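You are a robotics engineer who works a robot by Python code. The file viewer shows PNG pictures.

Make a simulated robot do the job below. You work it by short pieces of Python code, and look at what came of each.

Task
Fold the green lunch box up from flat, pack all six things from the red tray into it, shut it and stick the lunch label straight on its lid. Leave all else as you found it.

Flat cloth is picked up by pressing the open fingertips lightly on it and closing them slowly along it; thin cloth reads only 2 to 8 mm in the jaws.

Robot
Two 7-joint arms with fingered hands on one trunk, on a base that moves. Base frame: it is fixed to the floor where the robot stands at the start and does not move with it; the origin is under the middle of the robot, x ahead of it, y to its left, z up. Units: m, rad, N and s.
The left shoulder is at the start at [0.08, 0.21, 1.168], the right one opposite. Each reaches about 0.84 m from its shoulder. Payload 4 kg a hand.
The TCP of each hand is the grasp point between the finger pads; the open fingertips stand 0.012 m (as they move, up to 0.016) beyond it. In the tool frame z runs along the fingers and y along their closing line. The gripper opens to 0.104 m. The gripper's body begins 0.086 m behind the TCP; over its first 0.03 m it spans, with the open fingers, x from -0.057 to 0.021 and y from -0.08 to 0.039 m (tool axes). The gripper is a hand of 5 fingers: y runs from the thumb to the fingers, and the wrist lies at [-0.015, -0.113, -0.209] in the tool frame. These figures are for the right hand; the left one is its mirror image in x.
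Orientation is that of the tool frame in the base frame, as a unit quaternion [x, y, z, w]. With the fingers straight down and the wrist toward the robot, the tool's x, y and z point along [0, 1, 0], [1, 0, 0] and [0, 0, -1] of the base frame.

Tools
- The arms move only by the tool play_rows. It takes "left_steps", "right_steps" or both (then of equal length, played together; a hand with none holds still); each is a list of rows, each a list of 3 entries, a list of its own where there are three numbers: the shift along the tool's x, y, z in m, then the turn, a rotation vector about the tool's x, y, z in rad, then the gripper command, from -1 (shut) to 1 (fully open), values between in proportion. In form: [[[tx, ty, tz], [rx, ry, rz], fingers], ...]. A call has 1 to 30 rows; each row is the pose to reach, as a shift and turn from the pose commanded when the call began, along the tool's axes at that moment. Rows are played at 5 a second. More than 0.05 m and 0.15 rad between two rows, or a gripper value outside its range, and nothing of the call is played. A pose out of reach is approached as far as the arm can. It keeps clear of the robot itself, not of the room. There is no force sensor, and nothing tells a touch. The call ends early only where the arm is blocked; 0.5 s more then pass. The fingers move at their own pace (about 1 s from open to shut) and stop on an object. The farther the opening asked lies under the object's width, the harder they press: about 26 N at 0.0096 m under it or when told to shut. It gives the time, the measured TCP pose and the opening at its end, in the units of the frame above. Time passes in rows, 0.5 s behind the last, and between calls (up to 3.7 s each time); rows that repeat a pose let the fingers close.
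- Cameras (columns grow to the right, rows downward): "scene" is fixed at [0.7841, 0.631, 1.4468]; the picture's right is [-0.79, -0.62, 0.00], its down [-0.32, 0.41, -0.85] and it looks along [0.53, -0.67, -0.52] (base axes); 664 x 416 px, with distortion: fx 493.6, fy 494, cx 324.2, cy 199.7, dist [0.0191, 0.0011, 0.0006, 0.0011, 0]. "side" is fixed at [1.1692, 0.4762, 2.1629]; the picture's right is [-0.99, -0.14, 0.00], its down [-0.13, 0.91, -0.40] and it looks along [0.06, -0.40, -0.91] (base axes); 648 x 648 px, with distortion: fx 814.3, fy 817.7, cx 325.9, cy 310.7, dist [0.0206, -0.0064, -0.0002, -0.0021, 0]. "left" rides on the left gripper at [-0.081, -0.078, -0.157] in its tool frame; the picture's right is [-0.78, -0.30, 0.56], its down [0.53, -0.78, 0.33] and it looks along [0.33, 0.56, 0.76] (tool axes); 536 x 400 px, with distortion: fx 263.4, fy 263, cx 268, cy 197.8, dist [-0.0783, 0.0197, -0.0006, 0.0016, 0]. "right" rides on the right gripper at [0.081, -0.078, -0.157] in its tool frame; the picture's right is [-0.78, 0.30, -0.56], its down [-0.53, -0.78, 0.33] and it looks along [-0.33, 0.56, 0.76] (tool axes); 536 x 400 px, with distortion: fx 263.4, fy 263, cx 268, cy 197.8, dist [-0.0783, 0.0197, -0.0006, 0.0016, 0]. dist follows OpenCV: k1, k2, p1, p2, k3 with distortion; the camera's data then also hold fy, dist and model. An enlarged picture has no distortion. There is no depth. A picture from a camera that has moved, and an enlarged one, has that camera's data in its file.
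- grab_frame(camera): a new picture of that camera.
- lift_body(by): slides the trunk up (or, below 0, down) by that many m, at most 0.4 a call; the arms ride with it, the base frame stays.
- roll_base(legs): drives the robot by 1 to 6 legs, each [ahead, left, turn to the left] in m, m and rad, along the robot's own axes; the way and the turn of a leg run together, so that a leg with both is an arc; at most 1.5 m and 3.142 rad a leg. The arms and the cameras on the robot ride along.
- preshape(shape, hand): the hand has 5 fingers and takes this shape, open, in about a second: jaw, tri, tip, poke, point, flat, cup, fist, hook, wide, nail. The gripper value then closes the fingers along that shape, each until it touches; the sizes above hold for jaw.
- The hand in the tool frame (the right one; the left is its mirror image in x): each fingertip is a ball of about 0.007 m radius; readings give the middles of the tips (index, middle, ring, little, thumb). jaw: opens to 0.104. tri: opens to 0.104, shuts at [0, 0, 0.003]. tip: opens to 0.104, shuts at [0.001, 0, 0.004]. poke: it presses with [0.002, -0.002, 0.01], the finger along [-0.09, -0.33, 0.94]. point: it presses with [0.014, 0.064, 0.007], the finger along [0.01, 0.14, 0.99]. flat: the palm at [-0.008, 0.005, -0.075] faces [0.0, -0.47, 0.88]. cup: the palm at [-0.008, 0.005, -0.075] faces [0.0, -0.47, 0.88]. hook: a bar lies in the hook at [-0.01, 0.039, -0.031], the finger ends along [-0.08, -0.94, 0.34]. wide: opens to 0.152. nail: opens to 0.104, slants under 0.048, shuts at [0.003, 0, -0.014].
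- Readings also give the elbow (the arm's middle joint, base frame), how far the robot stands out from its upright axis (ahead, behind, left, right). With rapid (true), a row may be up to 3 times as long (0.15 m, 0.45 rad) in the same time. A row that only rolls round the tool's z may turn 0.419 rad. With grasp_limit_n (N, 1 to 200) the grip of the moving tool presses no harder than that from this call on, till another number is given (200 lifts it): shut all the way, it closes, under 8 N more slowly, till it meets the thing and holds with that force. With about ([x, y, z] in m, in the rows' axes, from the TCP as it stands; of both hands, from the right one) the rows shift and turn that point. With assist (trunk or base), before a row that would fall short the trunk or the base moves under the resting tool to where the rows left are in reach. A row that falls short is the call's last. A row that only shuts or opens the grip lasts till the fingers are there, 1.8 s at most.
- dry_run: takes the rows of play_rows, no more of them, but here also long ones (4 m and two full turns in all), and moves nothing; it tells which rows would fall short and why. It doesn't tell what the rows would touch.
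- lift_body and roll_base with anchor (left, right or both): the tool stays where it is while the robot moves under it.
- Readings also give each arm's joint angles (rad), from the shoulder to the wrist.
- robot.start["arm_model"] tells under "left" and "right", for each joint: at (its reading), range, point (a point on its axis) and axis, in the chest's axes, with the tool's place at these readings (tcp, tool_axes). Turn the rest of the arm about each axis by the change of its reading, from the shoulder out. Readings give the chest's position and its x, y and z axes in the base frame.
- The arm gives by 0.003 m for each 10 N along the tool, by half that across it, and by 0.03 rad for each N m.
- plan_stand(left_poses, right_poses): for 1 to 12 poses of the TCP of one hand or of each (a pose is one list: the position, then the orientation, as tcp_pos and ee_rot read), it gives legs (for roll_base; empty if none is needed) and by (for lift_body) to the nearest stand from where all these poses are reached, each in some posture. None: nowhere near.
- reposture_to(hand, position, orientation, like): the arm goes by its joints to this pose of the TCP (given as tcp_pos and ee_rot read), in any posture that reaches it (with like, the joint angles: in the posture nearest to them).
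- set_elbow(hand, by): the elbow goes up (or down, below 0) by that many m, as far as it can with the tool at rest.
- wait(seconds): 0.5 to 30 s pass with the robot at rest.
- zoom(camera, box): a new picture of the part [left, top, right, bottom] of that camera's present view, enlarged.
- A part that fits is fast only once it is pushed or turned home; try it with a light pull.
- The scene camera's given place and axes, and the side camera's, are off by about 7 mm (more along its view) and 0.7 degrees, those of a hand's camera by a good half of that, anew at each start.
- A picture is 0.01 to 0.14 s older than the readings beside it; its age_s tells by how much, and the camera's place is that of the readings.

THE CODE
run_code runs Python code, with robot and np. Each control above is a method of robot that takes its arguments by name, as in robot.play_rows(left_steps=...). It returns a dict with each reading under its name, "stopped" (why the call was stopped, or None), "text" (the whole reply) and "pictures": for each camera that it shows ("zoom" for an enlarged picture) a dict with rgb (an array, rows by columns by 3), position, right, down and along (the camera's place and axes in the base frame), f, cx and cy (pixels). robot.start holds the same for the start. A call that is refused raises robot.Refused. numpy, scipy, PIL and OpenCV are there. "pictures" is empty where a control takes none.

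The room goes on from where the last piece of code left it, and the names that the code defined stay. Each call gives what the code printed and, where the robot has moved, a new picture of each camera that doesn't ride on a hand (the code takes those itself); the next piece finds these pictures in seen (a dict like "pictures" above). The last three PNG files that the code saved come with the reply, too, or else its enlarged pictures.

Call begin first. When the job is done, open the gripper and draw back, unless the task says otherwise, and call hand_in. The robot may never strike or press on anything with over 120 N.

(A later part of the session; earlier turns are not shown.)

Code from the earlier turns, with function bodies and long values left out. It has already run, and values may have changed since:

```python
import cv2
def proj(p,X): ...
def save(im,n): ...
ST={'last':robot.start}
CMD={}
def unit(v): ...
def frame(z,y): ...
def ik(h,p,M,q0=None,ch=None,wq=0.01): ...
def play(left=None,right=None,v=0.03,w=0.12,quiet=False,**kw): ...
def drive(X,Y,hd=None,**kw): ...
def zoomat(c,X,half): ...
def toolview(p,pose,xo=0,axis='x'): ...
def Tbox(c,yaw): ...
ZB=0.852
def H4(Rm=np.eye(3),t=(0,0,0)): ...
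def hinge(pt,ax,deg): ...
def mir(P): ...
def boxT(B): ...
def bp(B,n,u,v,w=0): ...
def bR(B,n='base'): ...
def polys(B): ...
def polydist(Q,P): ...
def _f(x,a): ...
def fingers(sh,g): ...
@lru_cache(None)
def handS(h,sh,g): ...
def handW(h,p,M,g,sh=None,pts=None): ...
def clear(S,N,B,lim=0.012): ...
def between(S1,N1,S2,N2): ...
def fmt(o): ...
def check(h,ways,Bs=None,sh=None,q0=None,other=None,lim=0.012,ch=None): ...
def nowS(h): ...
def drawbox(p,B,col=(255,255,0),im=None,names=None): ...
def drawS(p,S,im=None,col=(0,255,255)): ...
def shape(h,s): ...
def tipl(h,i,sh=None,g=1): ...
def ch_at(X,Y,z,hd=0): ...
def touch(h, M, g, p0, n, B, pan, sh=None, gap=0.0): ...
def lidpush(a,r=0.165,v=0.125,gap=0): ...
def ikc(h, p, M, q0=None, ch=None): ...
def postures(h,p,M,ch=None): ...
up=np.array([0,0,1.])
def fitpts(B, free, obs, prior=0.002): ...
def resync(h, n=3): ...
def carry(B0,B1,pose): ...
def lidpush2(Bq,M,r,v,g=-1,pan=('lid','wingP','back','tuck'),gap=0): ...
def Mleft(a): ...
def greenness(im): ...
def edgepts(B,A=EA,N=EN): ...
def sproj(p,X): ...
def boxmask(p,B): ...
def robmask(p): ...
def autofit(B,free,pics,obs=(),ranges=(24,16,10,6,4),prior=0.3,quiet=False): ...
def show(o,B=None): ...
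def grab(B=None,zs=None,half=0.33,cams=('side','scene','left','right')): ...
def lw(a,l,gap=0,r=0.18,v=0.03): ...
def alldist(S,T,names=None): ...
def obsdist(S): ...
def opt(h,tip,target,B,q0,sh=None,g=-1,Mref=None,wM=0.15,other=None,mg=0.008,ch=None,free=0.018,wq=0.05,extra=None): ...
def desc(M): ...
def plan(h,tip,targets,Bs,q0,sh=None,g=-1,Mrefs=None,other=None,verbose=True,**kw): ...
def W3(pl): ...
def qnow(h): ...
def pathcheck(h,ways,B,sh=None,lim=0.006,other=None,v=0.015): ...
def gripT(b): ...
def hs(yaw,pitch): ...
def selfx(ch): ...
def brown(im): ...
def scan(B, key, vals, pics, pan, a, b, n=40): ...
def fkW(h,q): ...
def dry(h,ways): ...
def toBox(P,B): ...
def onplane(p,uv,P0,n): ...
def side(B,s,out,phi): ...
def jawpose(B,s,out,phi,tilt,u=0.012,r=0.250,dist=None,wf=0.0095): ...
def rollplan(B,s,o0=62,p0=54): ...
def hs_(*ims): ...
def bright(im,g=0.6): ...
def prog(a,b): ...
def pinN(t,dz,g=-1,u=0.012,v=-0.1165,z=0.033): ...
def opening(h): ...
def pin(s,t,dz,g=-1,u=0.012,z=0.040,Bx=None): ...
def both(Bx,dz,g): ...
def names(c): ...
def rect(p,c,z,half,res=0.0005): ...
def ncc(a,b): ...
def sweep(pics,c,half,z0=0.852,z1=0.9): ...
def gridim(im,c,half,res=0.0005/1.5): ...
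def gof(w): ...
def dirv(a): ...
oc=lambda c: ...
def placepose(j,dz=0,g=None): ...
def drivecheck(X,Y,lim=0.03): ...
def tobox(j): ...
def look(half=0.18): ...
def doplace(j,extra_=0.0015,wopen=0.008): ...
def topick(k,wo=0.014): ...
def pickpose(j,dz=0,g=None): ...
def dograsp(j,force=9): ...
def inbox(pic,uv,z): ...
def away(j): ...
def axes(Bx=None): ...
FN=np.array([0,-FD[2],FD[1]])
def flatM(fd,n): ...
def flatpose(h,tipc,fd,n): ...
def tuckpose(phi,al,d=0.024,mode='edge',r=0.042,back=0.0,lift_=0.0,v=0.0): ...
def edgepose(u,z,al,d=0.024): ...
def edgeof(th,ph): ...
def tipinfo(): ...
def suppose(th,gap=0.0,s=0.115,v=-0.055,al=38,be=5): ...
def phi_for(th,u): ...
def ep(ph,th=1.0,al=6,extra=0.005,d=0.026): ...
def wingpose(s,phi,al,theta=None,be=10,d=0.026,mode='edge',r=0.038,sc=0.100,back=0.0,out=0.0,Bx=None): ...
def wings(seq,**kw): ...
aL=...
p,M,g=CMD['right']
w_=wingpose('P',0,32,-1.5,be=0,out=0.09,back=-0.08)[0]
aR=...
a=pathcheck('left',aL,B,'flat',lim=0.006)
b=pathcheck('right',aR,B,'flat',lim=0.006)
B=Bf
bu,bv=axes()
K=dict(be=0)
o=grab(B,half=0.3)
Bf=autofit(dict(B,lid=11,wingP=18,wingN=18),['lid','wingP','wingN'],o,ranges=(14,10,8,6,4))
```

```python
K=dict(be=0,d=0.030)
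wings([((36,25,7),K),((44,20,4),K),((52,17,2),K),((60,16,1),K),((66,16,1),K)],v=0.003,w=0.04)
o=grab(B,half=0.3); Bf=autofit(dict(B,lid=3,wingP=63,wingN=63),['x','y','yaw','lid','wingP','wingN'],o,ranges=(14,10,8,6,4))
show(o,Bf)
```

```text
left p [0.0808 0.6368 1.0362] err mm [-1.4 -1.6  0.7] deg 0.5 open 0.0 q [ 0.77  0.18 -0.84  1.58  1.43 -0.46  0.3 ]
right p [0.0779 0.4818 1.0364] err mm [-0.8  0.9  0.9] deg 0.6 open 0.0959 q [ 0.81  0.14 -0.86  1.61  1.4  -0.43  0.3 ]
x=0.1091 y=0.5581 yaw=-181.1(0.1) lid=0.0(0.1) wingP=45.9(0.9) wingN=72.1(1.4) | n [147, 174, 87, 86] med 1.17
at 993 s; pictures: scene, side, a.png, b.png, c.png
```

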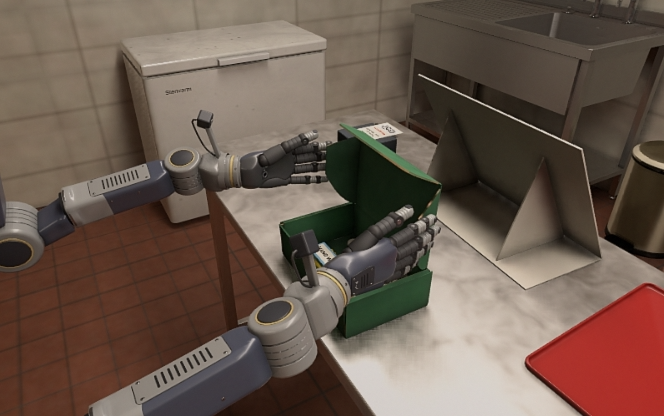

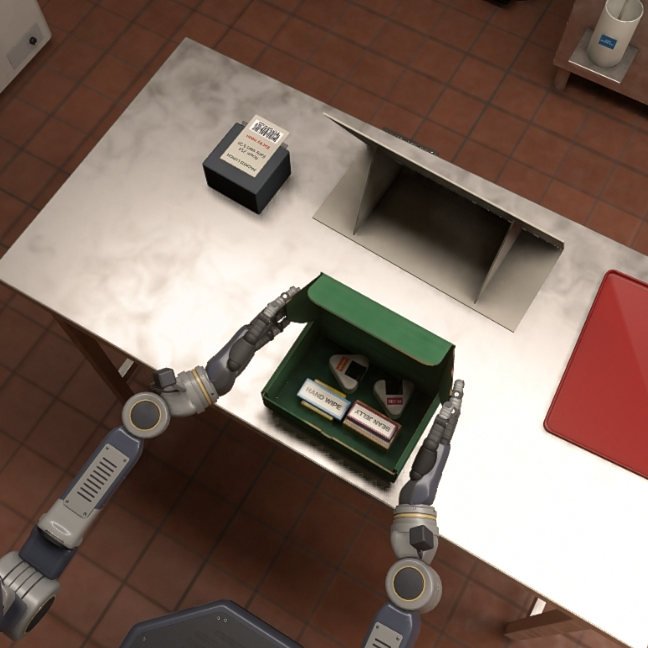

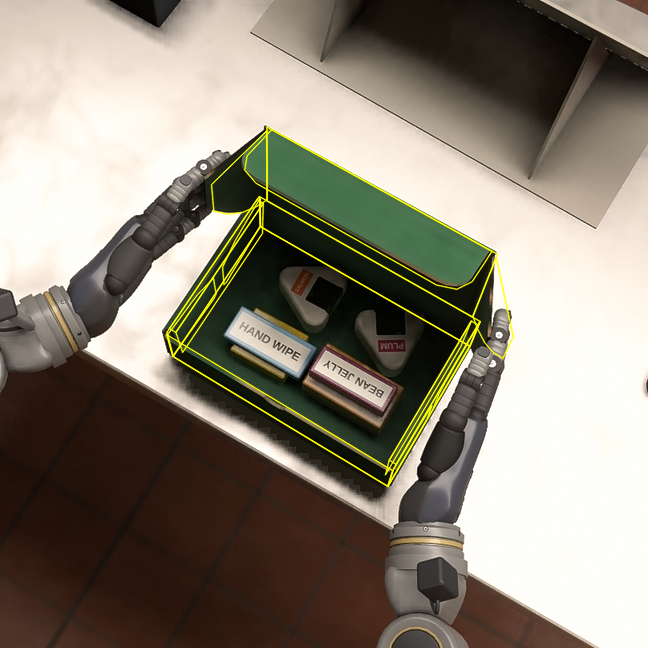

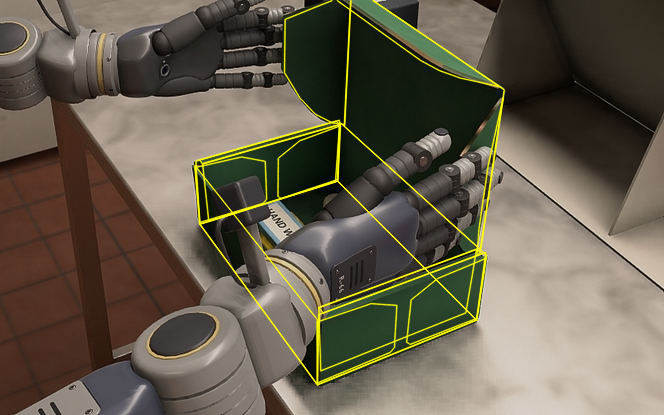

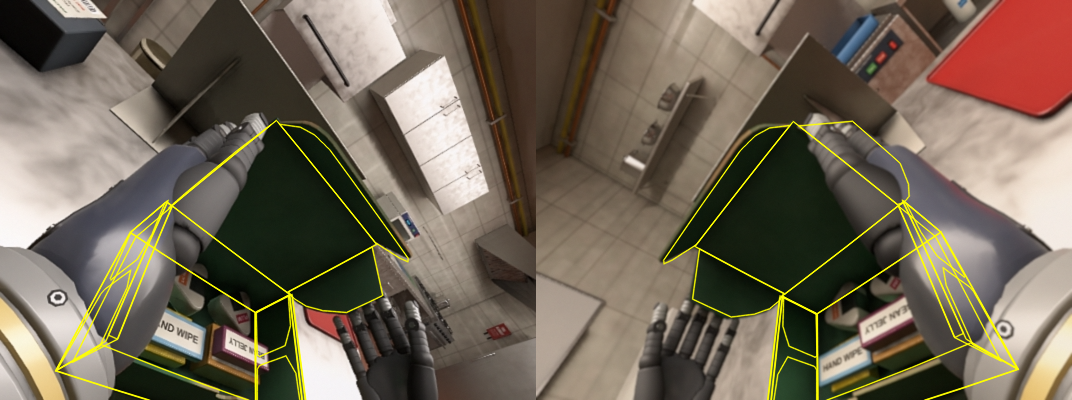

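```python
K=dict(mode='tip',r=0.035)
print(np.round((wingpose('P',72,18,1,be=0,**K)[0][0]-CMD['right'][0])*1000,1))
wings([((73,19,1),dict(K,be=0)),((82,22,1),dict(K,be=3)),((90,24,1),dict(K,be=6)),((97,26,1),dict(K,be=9))],v=0.003,w=0.04)
o=grab(B,half=0.3); Bf=autofit(dict(B,lid=2,wingP=95,wingN=95),['lid'],o,ranges=(8,6,4))
z1=zoomat('side',bp(B,'base',-0.055,0.115,0.15),0.09); z2=zoomat('side',bp(B,'base',-0.055,-0.115,0.15),0.09)
def ov(p,b): return drawbox(dict(p,rgb=bright(p['rgb'])),b)
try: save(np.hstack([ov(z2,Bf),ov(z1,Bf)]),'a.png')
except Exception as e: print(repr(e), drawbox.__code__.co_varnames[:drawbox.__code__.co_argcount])
save(np.hstack([bright(z2['rgb']),bright(z1['rgb'])]),'b.png')
```

```text
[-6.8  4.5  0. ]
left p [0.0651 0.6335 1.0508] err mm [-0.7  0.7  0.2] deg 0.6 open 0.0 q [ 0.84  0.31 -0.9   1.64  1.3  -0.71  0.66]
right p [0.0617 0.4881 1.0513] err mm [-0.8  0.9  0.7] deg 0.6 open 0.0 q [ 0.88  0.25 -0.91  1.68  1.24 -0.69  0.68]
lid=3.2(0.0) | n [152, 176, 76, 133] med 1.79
at 995 s; pictures: scene, side, a.png, b.png
```

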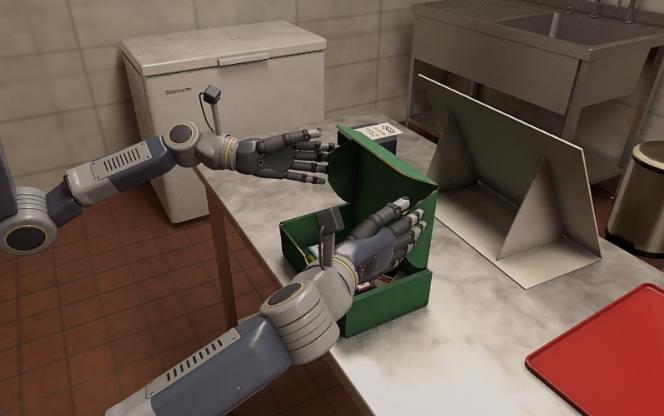

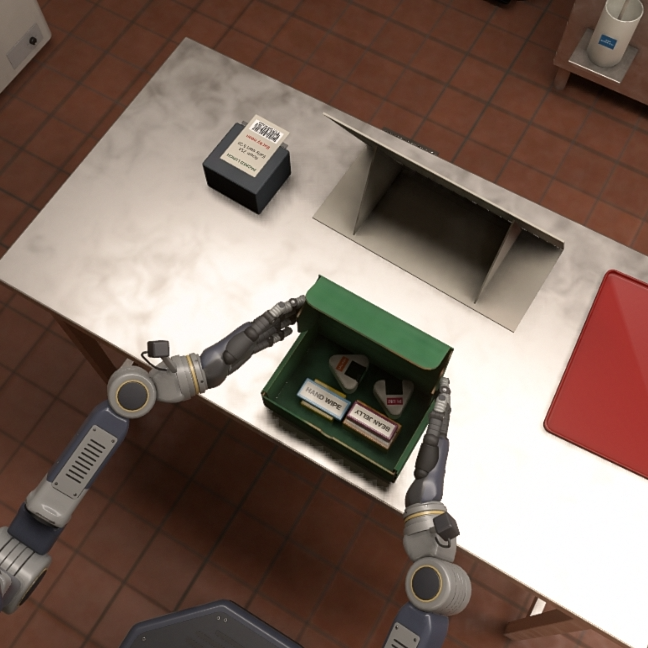

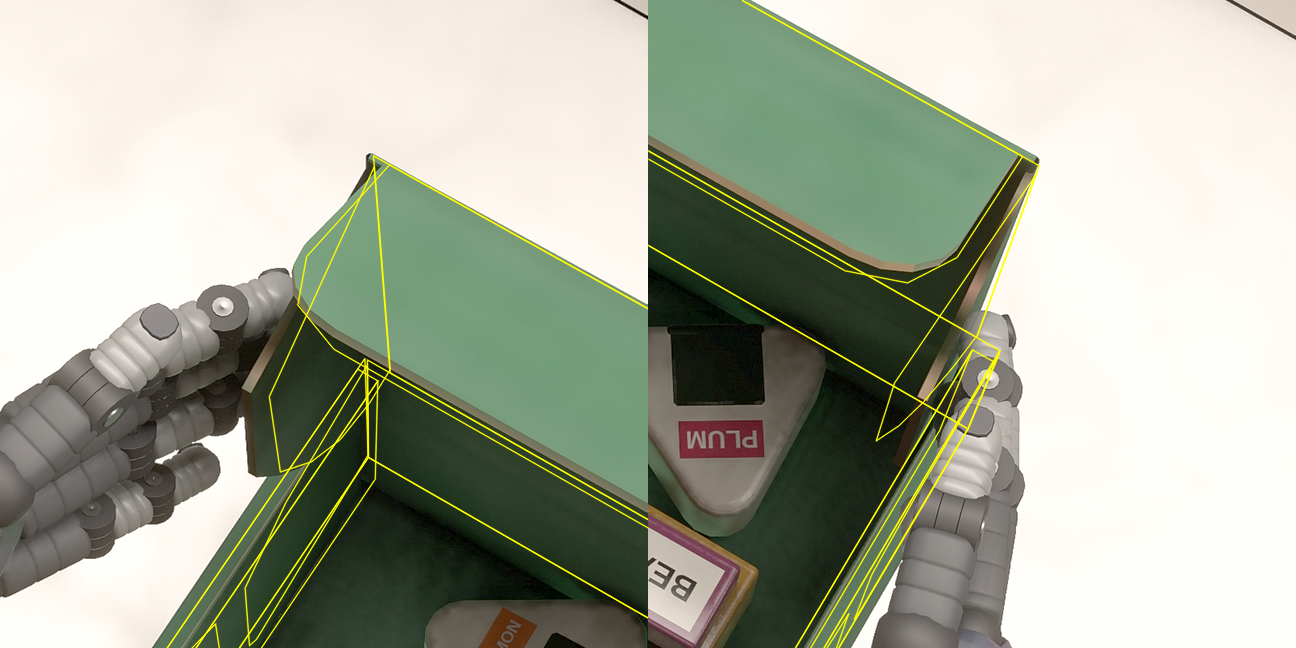

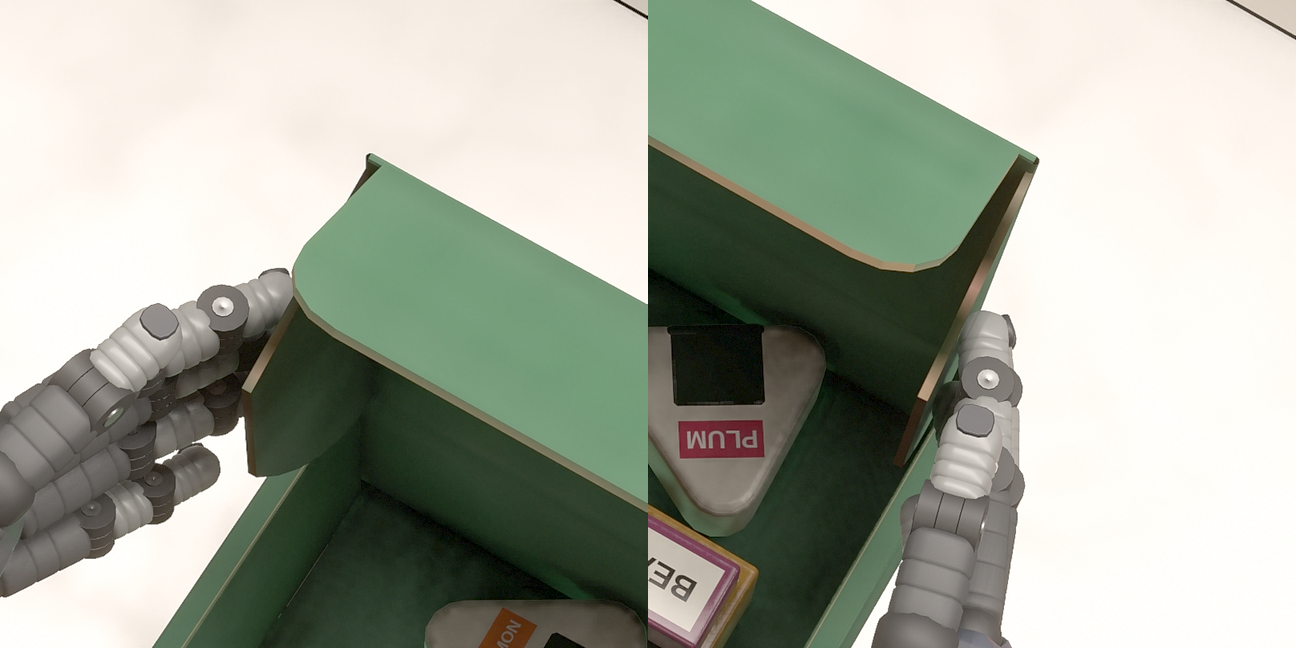

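```python
def fitw(pic,s,uvs):
    sg=1 if s=='P' else -1; best_=None
    for ph in np.arange(75,110,0.5):
        b=dict(Bf,**{'wing'+s:ph}); e=sum(np.linalg.norm(proj(pic,bp(b,'wing'+s,u_,sg*0.175,0))[0]-uv) for u_,uv in zip((-0.277,-0.22),uvs))
        if best_ is None or e<best_[0]: best_=(round(e,1),ph)
    return best_
print(fitw(z2,'N',[(252,393),(256,474)]),fitw(z1,'P',[(269,397),(247,461)]))
print('N wall inner top edge',[inbox(z2,uv,ZB+0.0725) for uv in [(305,470),(188,645)]],'outer',[inbox(z2,uv,ZB+0.0725) for uv in [(265,477),(152,645)]])
print('P wall inner top edge',[inbox(z1,uv,ZB+0.0725) for uv in [(262,465),(160,645)]],'outer',[inbox(z1,uv,ZB+0.0725) for uv in [(255,565),(210,645)]])
print('lid corners',inbox(z2,(368,156),ZB+0.227),inbox(z1,(390,160),ZB+0.227))
print('wing outer faces',inbox(z2,(243,388),ZB+0.0725+0.12),inbox(z2,(248,472),ZB+0.0725+0.063),inbox(z1,(277,401),ZB+0.0725+0.12),inbox(z1,(255,465),ZB+0.0725+0.063))
```

```text
(np.float64(18.6), np.float64(90.5)) (np.float64(8.1), np.float64(88.5))
N wall inner top edge [array([-0.0418, -0.1166,  0.0725]), array([ 0.0219, -0.1161,  0.0725])] outer [array([-0.0338, -0.1254,  0.0725]), array([ 0.0274, -0.1249,  0.0725])]
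P wall inner top edge [array([-0.0362,  0.1145,  0.0725]), array([0.0266, 0.1156, 0.0725])] outer [array([-0.0087,  0.1274,  0.0725]), array([0.019 , 0.1279, 0.0725])]
lid corners [-0.0745 -0.113   0.227 ] [-0.0766  0.1111  0.227 ]
wing outer faces [-0.0129 -0.1142  0.1925] [-0.0119 -0.1145  0.1355] [-0.0143  0.1159  0.1925] [-0.0144  0.1163  0.1355]
at 995 s; pictures: none, as the robot has not moved
```

```python
PH={'N':101,'P':104}
def wp(s,th,be,al=27,r=0.035,sc=0.100,dph=0,out=0.0): return wingpose(s,PH[s]+dph,al,th,be=be,mode='tip',r=r,sc=sc,out=out)[0]
seq=[(1,9),(8,12),(16,16),(24,20),(30,23),(38,27),(46,31),(52,33)]
for th,be in seq[3:]:
    w=wp('P',th,be); q,e,a,pts=ik('right',w[0],w[1],qnow('right')); S,N=handW('right',*w,'flat',pts)
    print(th,np.round(q,1),round(e,4),{k:v for k,v in clear(S,N,dict(B,lid=th,wingP=94,wingN=94),0.015).items() if k!='wingP'})
play(left=[wp('N',*seq[0])],right=[wp('P',*seq[0])],v=0.002)
play(left=[wp('N',*a) for a in seq[1:5]],right=[wp('P',*a) for a in seq[1:5]],v=0.004,w=0.04)
o=grab(B,half=0.3); Bf=autofit(dict(B,lid=30,wingP=94,wingN=94),['lid','tuck'],o,ranges=(14,10,8,6,4))
show(o,Bf)
z1=zoomat('side',bp(B,'base',-0.02,0.115,0.11),0.09); z2=zoomat('side',bp(B,'base',-0.02,-0.115,0.11),0.09)
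save(np.hstack([bright(z2['rgb']),bright(z1['rgb'])]),'a.png')
```

```text
24 [ 0.9  0.2 -0.9  1.8  1.  -0.9  1. ] 0.0 {'tuck': ('thumb2', np.float64(14.1))}
30 [ 0.9  0.2 -0.9  1.8  1.  -0.9  1. ] 0.0 {'tuck': ('thumb2', np.float64(14.8))}
38 [ 0.9  0.2 -0.9  1.8  1.  -1.   1.1] 0.0 {'lid': ('index2', np.float64(12.9))}
46 [ 0.9  0.2 -0.9  1.8  0.9 -1.   1.2] 0.0 {'lid': ('index2', np.float64(9.5)), 'outP': ('little2', np.float64(13.9)), 'strP': ('little2', np.float64(12.8))}
52 [ 0.9  0.2 -0.9  1.8  0.9 -1.1  1.2] 0.0 {'front': ('little2', np.float64(12.9)), 'lid': ('index2', np.float64(7.8)), 'feP': ('little2', np.float64(12.8)), 'outP': ('little2', np.float64(5.5)), 'strP': ('little2', np.float64(4.3)), 'innP': ('little2', np.float64(7.3))}
left p [0.0641 0.6321 1.0528] err mm [-0.6  0.1  2.1] deg 0.5 open 0.0959 q [ 0.84  0.32 -0.9   1.62  1.34 -0.72  0.62]
right p [0.0595 0.49   1.0505] err mm [-2.   0.1 -0.2] deg 0.7 open 0.0959 q [ 0.88  0.26 -0.91  1.67  1.25 -0.7   0.67]
left p [0.0296 0.6312 1.0447] err mm [-0.4 -1.6  1.8] deg 0.5 open 0.0001 q [ 0.91  0.26 -0.9   1.78  1.07 -0.95  1.  ]
right p [0.0244 0.4903 1.0426] err mm [-2.3 -0.4 -0.3] deg 0.2 open 0.0959 q [ 0.93  0.2  -0.9   1.83  1.   -0.95  1.03]
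lid=27.1(0.1) tuck=66.8(13.9) | n [87, 153, 41, 116] med 1.75
at 1000 s; pictures: scene, side, b.png, c.png, a.png
```

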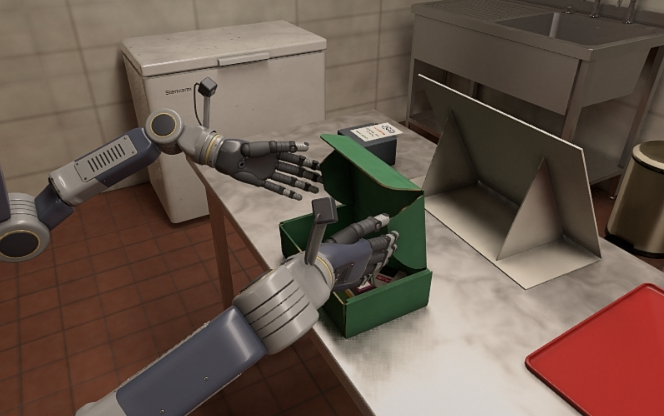

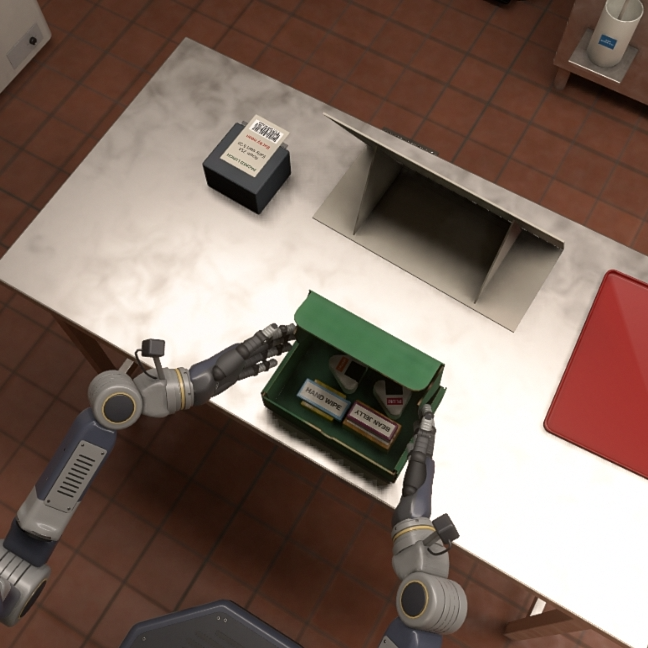

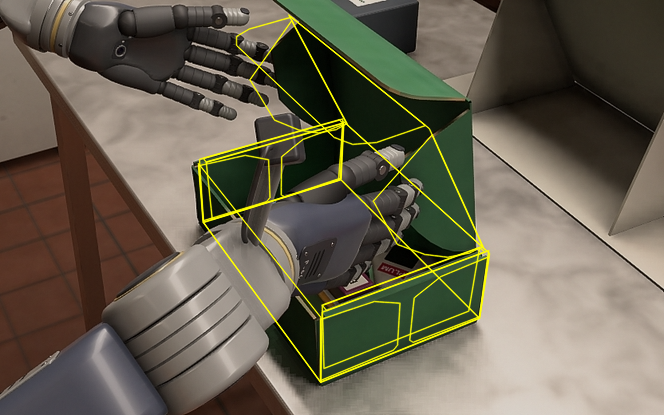

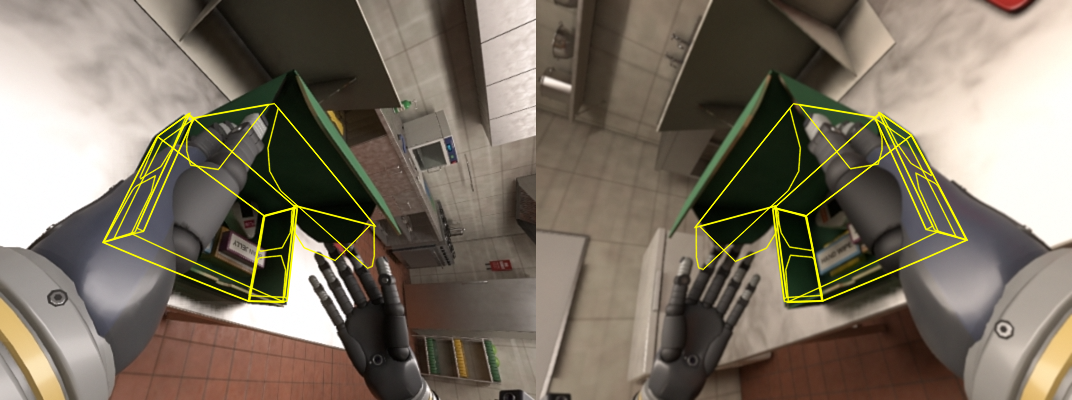

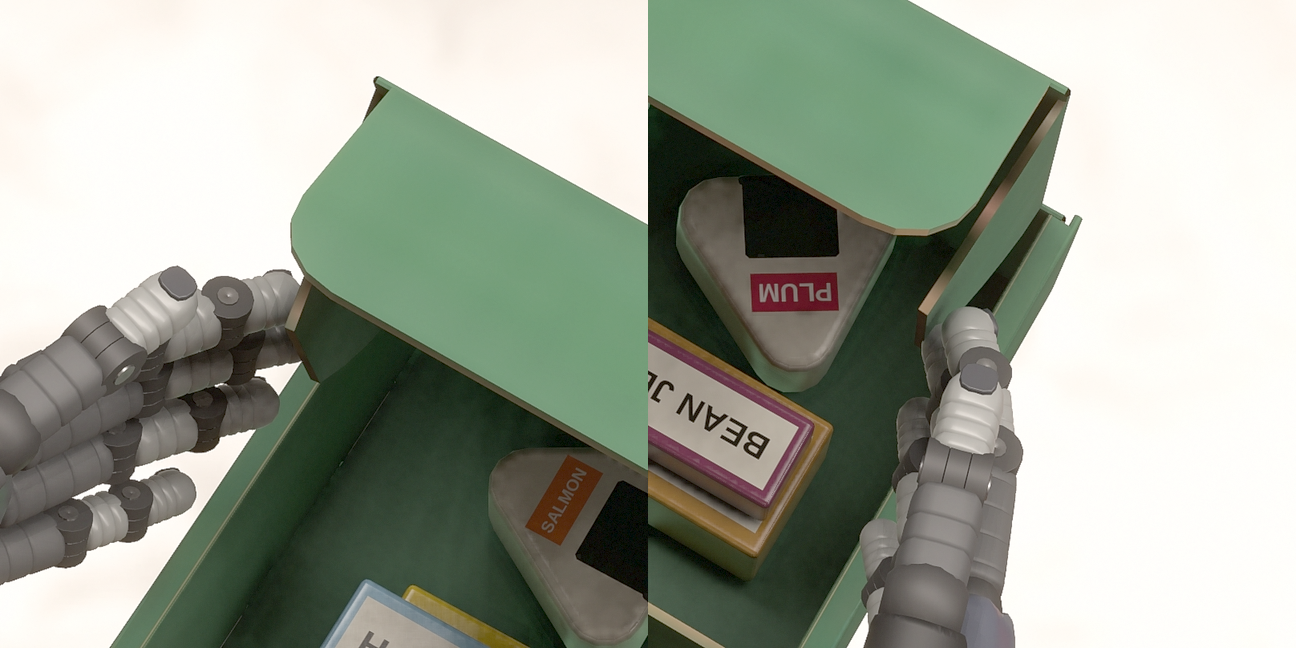

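```python
Bf=autofit(dict(B,lid=13,wingP=94,wingN=94),['lid'],o,ranges=(8,6,4))
XP=bp(B,'base',-0.068,0.114,0.076); XN=bp(B,'base',-0.068,-0.114,0.076)
save(bright(zoomat('scene',XP,0.05)['rgb']),'a.png')
save(np.hstack([bright(zoomat('left',XP,0.06)['rgb']),bright(zoomat('right',XN,0.06)['rgb'])]),'b.png')
save(np.hstack([bright(zoomat('side',XP,0.045)['rgb']),cv2.resize(bright(zoomat('scene',XN,0.05)['rgb']),(1034,648))]),'c.png')
for h in ('left','right'):
    t=np.array(ST['last'][h+'_fingertips']); print(h,np.round(t[:4]@FN*1000,1))
```

```text
lid=13.0(0.0) | n [154, 183, 137, 207] med 1.75
left [-81.8 -82.7 -81.7 -76.4]
right [-80.6 -81.  -81.3 -75.9]
at 1000 s; pictures: a.png, b.png, c.png
```

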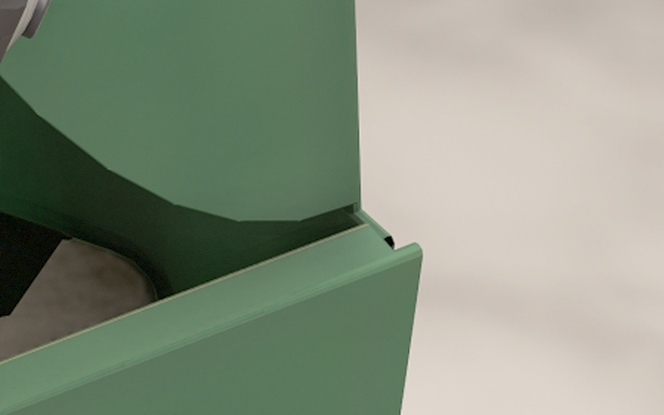

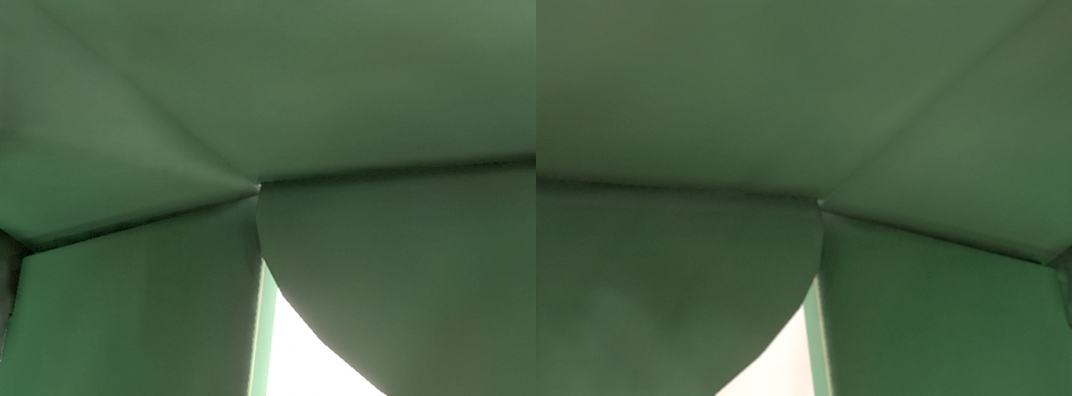

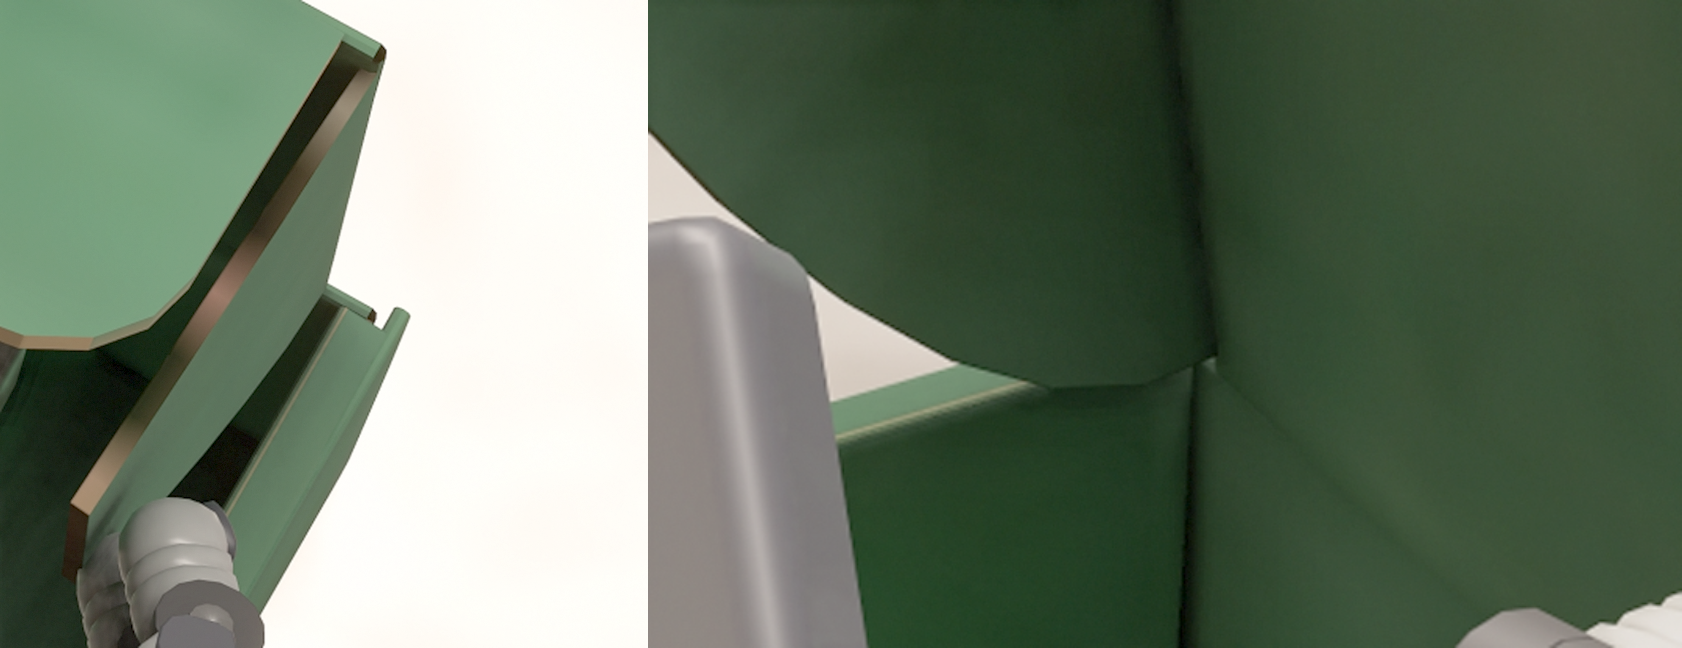

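```python
sb=[(24,20),(16,16)]
play(left=[wp('N',*a) for a in sb],right=[wp('P',*a) for a in sb],v=0.004,w=0.04,quiet=True)
K=dict(mode='tip',r=0.052)
wings([((92,26,3),dict(K,be=12)),((78,24,0),dict(K,be=10)),((62,24,-1),dict(K,be=10)),((48,26,-1),dict(K,be=10))],v=0.005,w=0.05,quiet=True)
pL,ML_,_=CMD['left']; pR,MR_,_=CMD['right']
play(left=[(pL-bv*0.05+bu*0.03,ML_,1),(pL-bv*0.09+bu*0.05+up*0.05,ML_,1)],right=[(pR+bv*0.05+bu*0.03,MR_,1),(pR+bv*0.09+bu*0.05+up*0.05,MR_,1)],v=0.02)
shape('left','jaw'); shape('right','jaw'); resync(['left','right'])
o=grab(B,half=0.3); Bf=autofit(dict(B,lid=0,wingP=64,wingN=64),['x','y','yaw','lid','tuck','wingP','wingN'],o,ranges=(12,10,8,6,4))
show(o,Bf)
```

```text
left p [0.0271 0.7596 1.1072] err mm [ 1.3 -1.   3.9] deg 0.2 open 0.0001 q [ 1.12  0.39 -0.75  1.72  1.47 -1.12  0.66]
right p [0.0146 0.3605 1.1015] err mm [-2.2 -0.9 -1.8] deg 0.3 open 0.0959 q [ 1.18  0.32 -0.76  1.79  1.42 -1.13  0.68]
x=0.1103 y=0.5585 yaw=-180.9(0.1) lid=3.0(0.1) tuck=65.4(0.3) wingP=50.6(1.3) wingN=74.0(0.9) | n [193, 171, 141, 170] med 0.76
at 1011 s; pictures: scene, side, a.png, b.png, c.png
```

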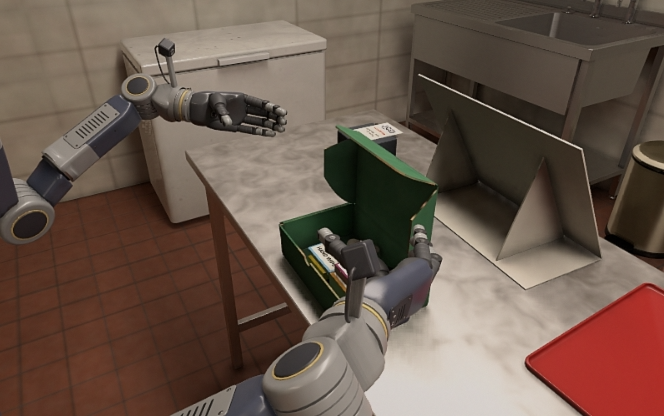

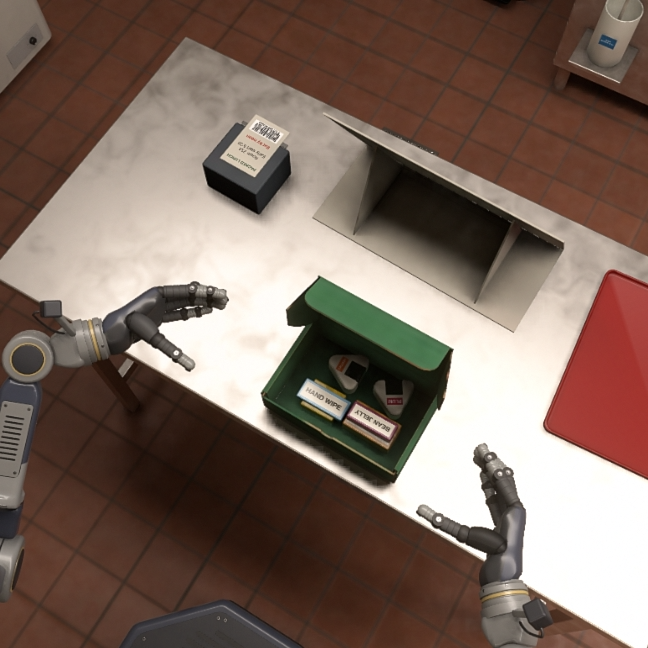

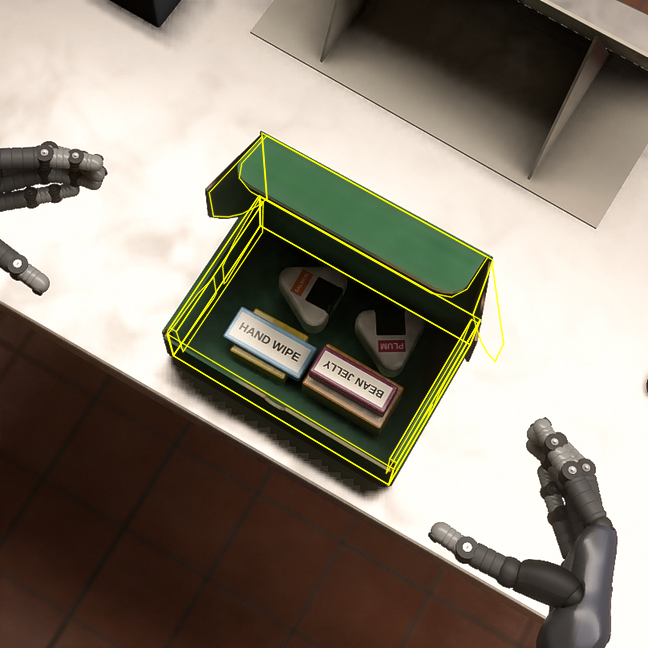

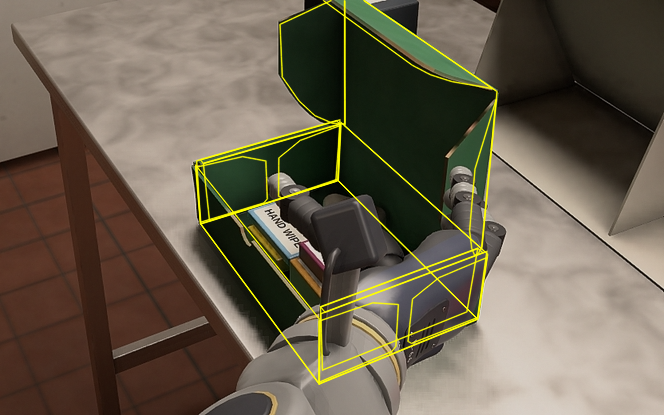

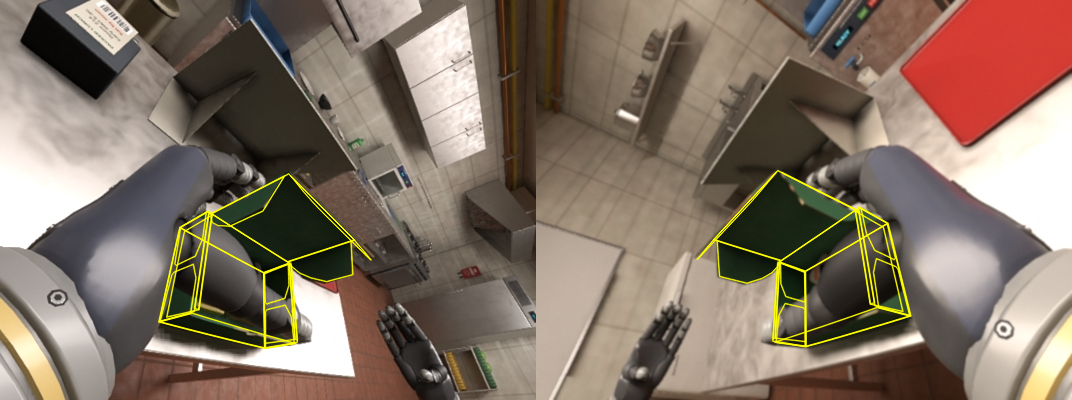

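```python
B=dict(B,x=0.112,lid=3,wingP=77,wingN=74,tuck=66); bu,bv=axes()
VT={'P':0.1145,'N':0.1160}
def lidax(th):
    b=dict(B,lid=th); o_=bp(b,'lid',-0.1525,0,0); es=unit(bp(b,'lid',-0.2525,0,0)-o_); en=unit(bp(b,'lid',-0.1525,0,0.1)-o_); return o_,en,es
def Lg(s,th,dv=0.0,gap=0.0,ds=0.0,tilt=35,op=0.043,sc=0.110,yawd=37):
    sg=1 if s=='P' else -1; o_,en,es=lidax(th); ev=sg*bv; a=np.radians(yawd); t=np.radians(tilt)
    y=-en*np.cos(a)-ev*np.sin(a); zh=en*np.sin(a)-ev*np.cos(a); z=zh*np.sin(t)-es*np.cos(t); M=frame(z,y); hw=(op+0.0145)/2
    I=M@np.array([0.006*sg,hw,0.004]); T_=M@np.array([0,-hw,0.003])
    p=o_+en*(-0.0025-0.0065-gap-I@en)+ev*(VT[s]+dv-T_@ev)+es*(sc+ds-T_@es)
    return (p,M,gof(op))
for s,h in (('P','right'),('N','left')):
    q=qnow(h)
    for th,dv,gap,ph in ((3,0.05,0.012,75),(3,0.02,0.008,75),(3,0,0.002,94),(25,0,0,94),(45,0,0,94),(58,0,0,94)):
        w=Lg(s,th,dv,gap); q,e,a,pts=ik(h,w[0],w[1],q); S,N=handW(h,*w,'jaw',pts); b=dict(B,lid=th,wingP=ph,wingN=ph)
        print(s,th,np.round(q,1),round(e,4),fmt(clear(S,N,b,0.014)))
o_,en,es=lidax(3); w=Lg('P',3); T_=w[0]+w[1]@np.array([0,-0.0288,0.003]); print('thumb r',(T_-o_)@en)
```

```text
P 3 [ 0.2  1.4 -0.7  0.1  1.5 -1.4 -0.7] 0.0019 
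P 3 [ 0.2  1.4 -0.7  0.2  1.5 -1.4 -0.6] 0.0 lid:index2+8 wingP:thumb2+6
P 3 [ 0.2  1.3 -0.7  0.3  1.5 -1.4 -0.5] 0.0 lid:index2+2 wingP:thumb2-4
P 25 [ 0.5  0.9 -0.7  1.1  1.3 -1.1 -0.5] 0.0 lid:index2+0 wingP:thumb2-4
P 45 [ 0.6  0.6 -0.7  1.4  1.3 -1.  -0.8] 0.0 lid:index2+0 wingP:thumb2-4
P 58 [ 0.7  0.4 -0.7  1.5  1.4 -0.9 -1.2] 0.0 lid:index2+0 wingP:thumb2-4
N 3 [ 0.2  1.5 -0.7  0.1  1.5 -1.4 -0.7] 0.0073 
N 3 [ 0.1  1.5 -0.7  0.1  1.5 -1.4 -0.7] 0.0035 lid:index2+8 wingN:thumb2+8
N 3 [ 0.1  1.4 -0.7  0.1  1.5 -1.4 -0.7] 0.0 lid:index2+2 wingN:thumb2-2
N 25 [ 0.4  1.  -0.7  1.   1.4 -1.2 -0.6] 0.0 lid:index2+0 wingN:thumb2-2
N 45 [ 0.6  0.6 -0.7  1.3  1.3 -1.  -0.9] 0.0 lid:index2+0 wingN:thumb2-2
N 58 [ 0.6  0.5 -0.7  1.4  1.4 -0.9 -1.3] 0.0 lid:index2+0 wingN:thumb2-2
thumb r 0.0336584186479067
at 1011 s; pictures: none, as the robot has not moved
```

```python
if drivecheck(-0.41,0.56): drive(-0.41,0.56,0); resync(['left','right'])
aL=[Lg('N',3,0.085,0.0,0.02),Lg('N',3,0.075,0.016,0.0),Lg('N',3,0.022,0.009)]
aR=[Lg('P',3,0.085,0.0,0.02),Lg('P',3,0.075,0.016,0.0),Lg('P',3,0.022,0.009)]
a=pathcheck('left',aL,B,'jaw',lim=0.006); b=pathcheck('right',aR,B,'jaw',lim=0.006)
if a and b:
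    play(left=aL,right=aR,v=0.02)
    o=grab(B,half=0.3); show(o,B)
```

```text
None [] [-0.4042  0.5592  0.2857]
path left clear  q_end [ 0.5  1.1 -0.9  1.   1.6 -1.4 -0.3]
path right clear  q_end [ 0.6  1.1 -0.9  1.   1.5 -1.4 -0.2]
left p [0.1906 0.6801 1.0378] err mm [-0.8  0.9  0.9] deg 0.0 open 0.0419 q [ 0.54  1.12 -0.88  0.98  1.57 -1.39 -0.27]
right p [0.1861 0.4379 1.0376] err mm [0.1 1.3 0.7] deg 0.3 open 0.0432 q [ 0.58  1.09 -0.89  1.06  1.54 -1.37 -0.21]
at 1022 s; pictures: scene, side, a.png, b.png, c.png
```

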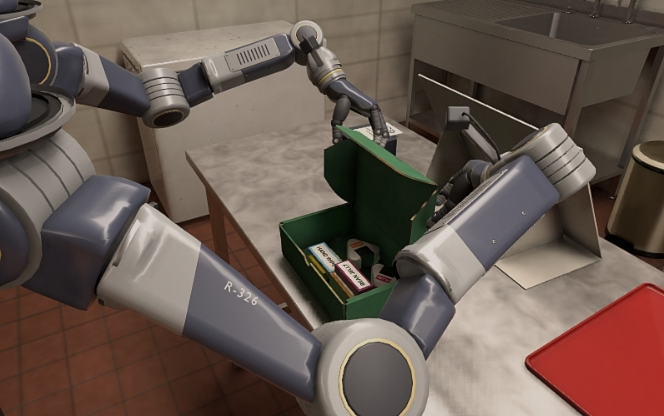

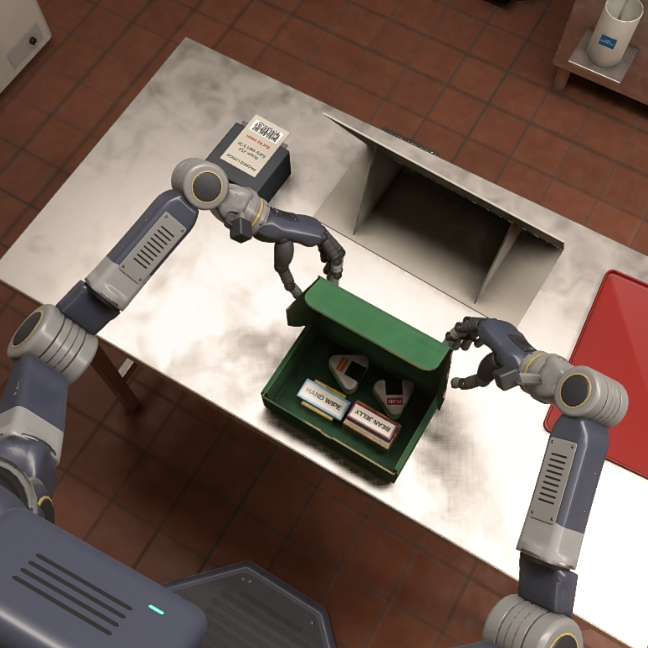

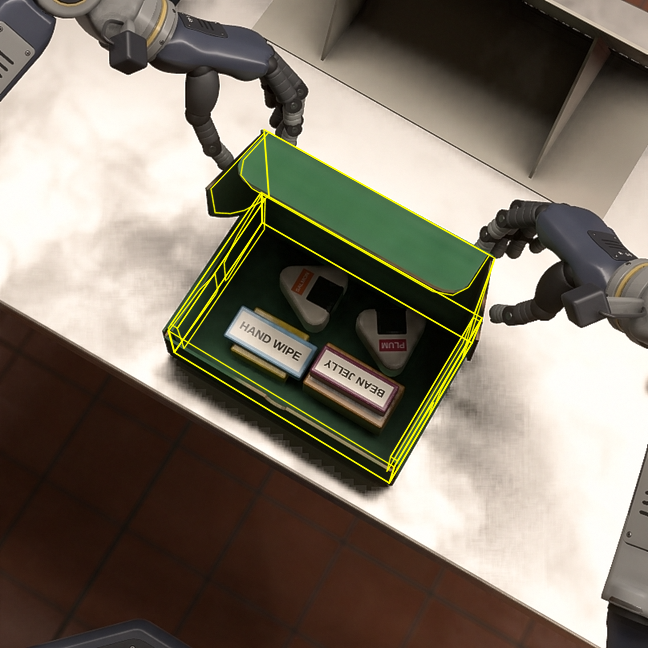

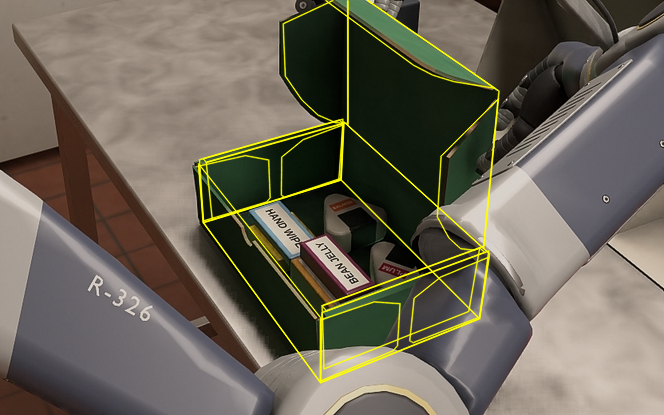

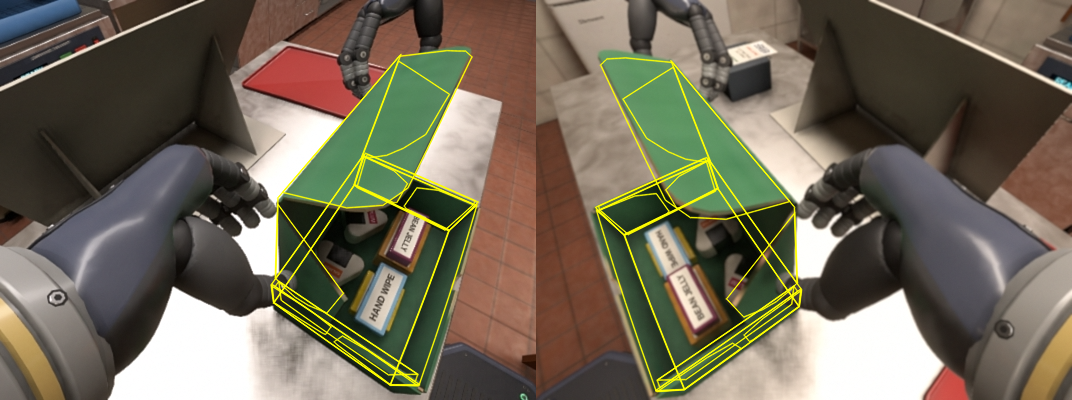

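```python
def Lmove(seq,**kw): return play(left=[Lg('N',*a) for a in seq],right=[Lg('P',*a) for a in seq],**kw)
Lmove([(3,0.012,0.006),(3,0.0,0.002),(8,0,0),(15,0,0)],v=0.003,w=0.04)
def wview():
    global z1,z2
    z1=zoomat('side',bp(B,'base',-0.03,0.115,0.12),0.09); z2=zoomat('side',bp(B,'base',-0.03,-0.115,0.12),0.09)
    save(np.hstack([bright(z2['rgb']),bright(z1['rgb'])]),'a.png')
    save(np.hstack([bright(zoomat('left',bp(B,'base',-0.03,-0.115,0.10),0.1)['rgb']),bright(zoomat('right',bp(B,'base',-0.03,0.115,0.10),0.1)['rgb'])]),'b.png')
o=grab(B,half=0.3); Bf=autofit(dict(B,lid=15,wingP=94,wingN=94),['lid'],o,ranges=(8,6,4)); wview()
```

```text
left p [0.1599 0.6604 1.0319] err mm [1.  2.4 0.6] deg 0.3 open 0.0434 q [ 0.67  0.95 -0.94  1.34  1.45 -1.24 -0.26]
right p [0.1559 0.4613 1.0317] err mm [1.4 1.9 0.4] deg 0.3 open 0.0438 q [ 0.7   0.92 -0.95  1.39  1.41 -1.23 -0.2 ]
lid=15.6(0.0) | n [232, 126, 150, 160] med 1.75
at 1026 s; pictures: scene, side, a.png, b.png
```

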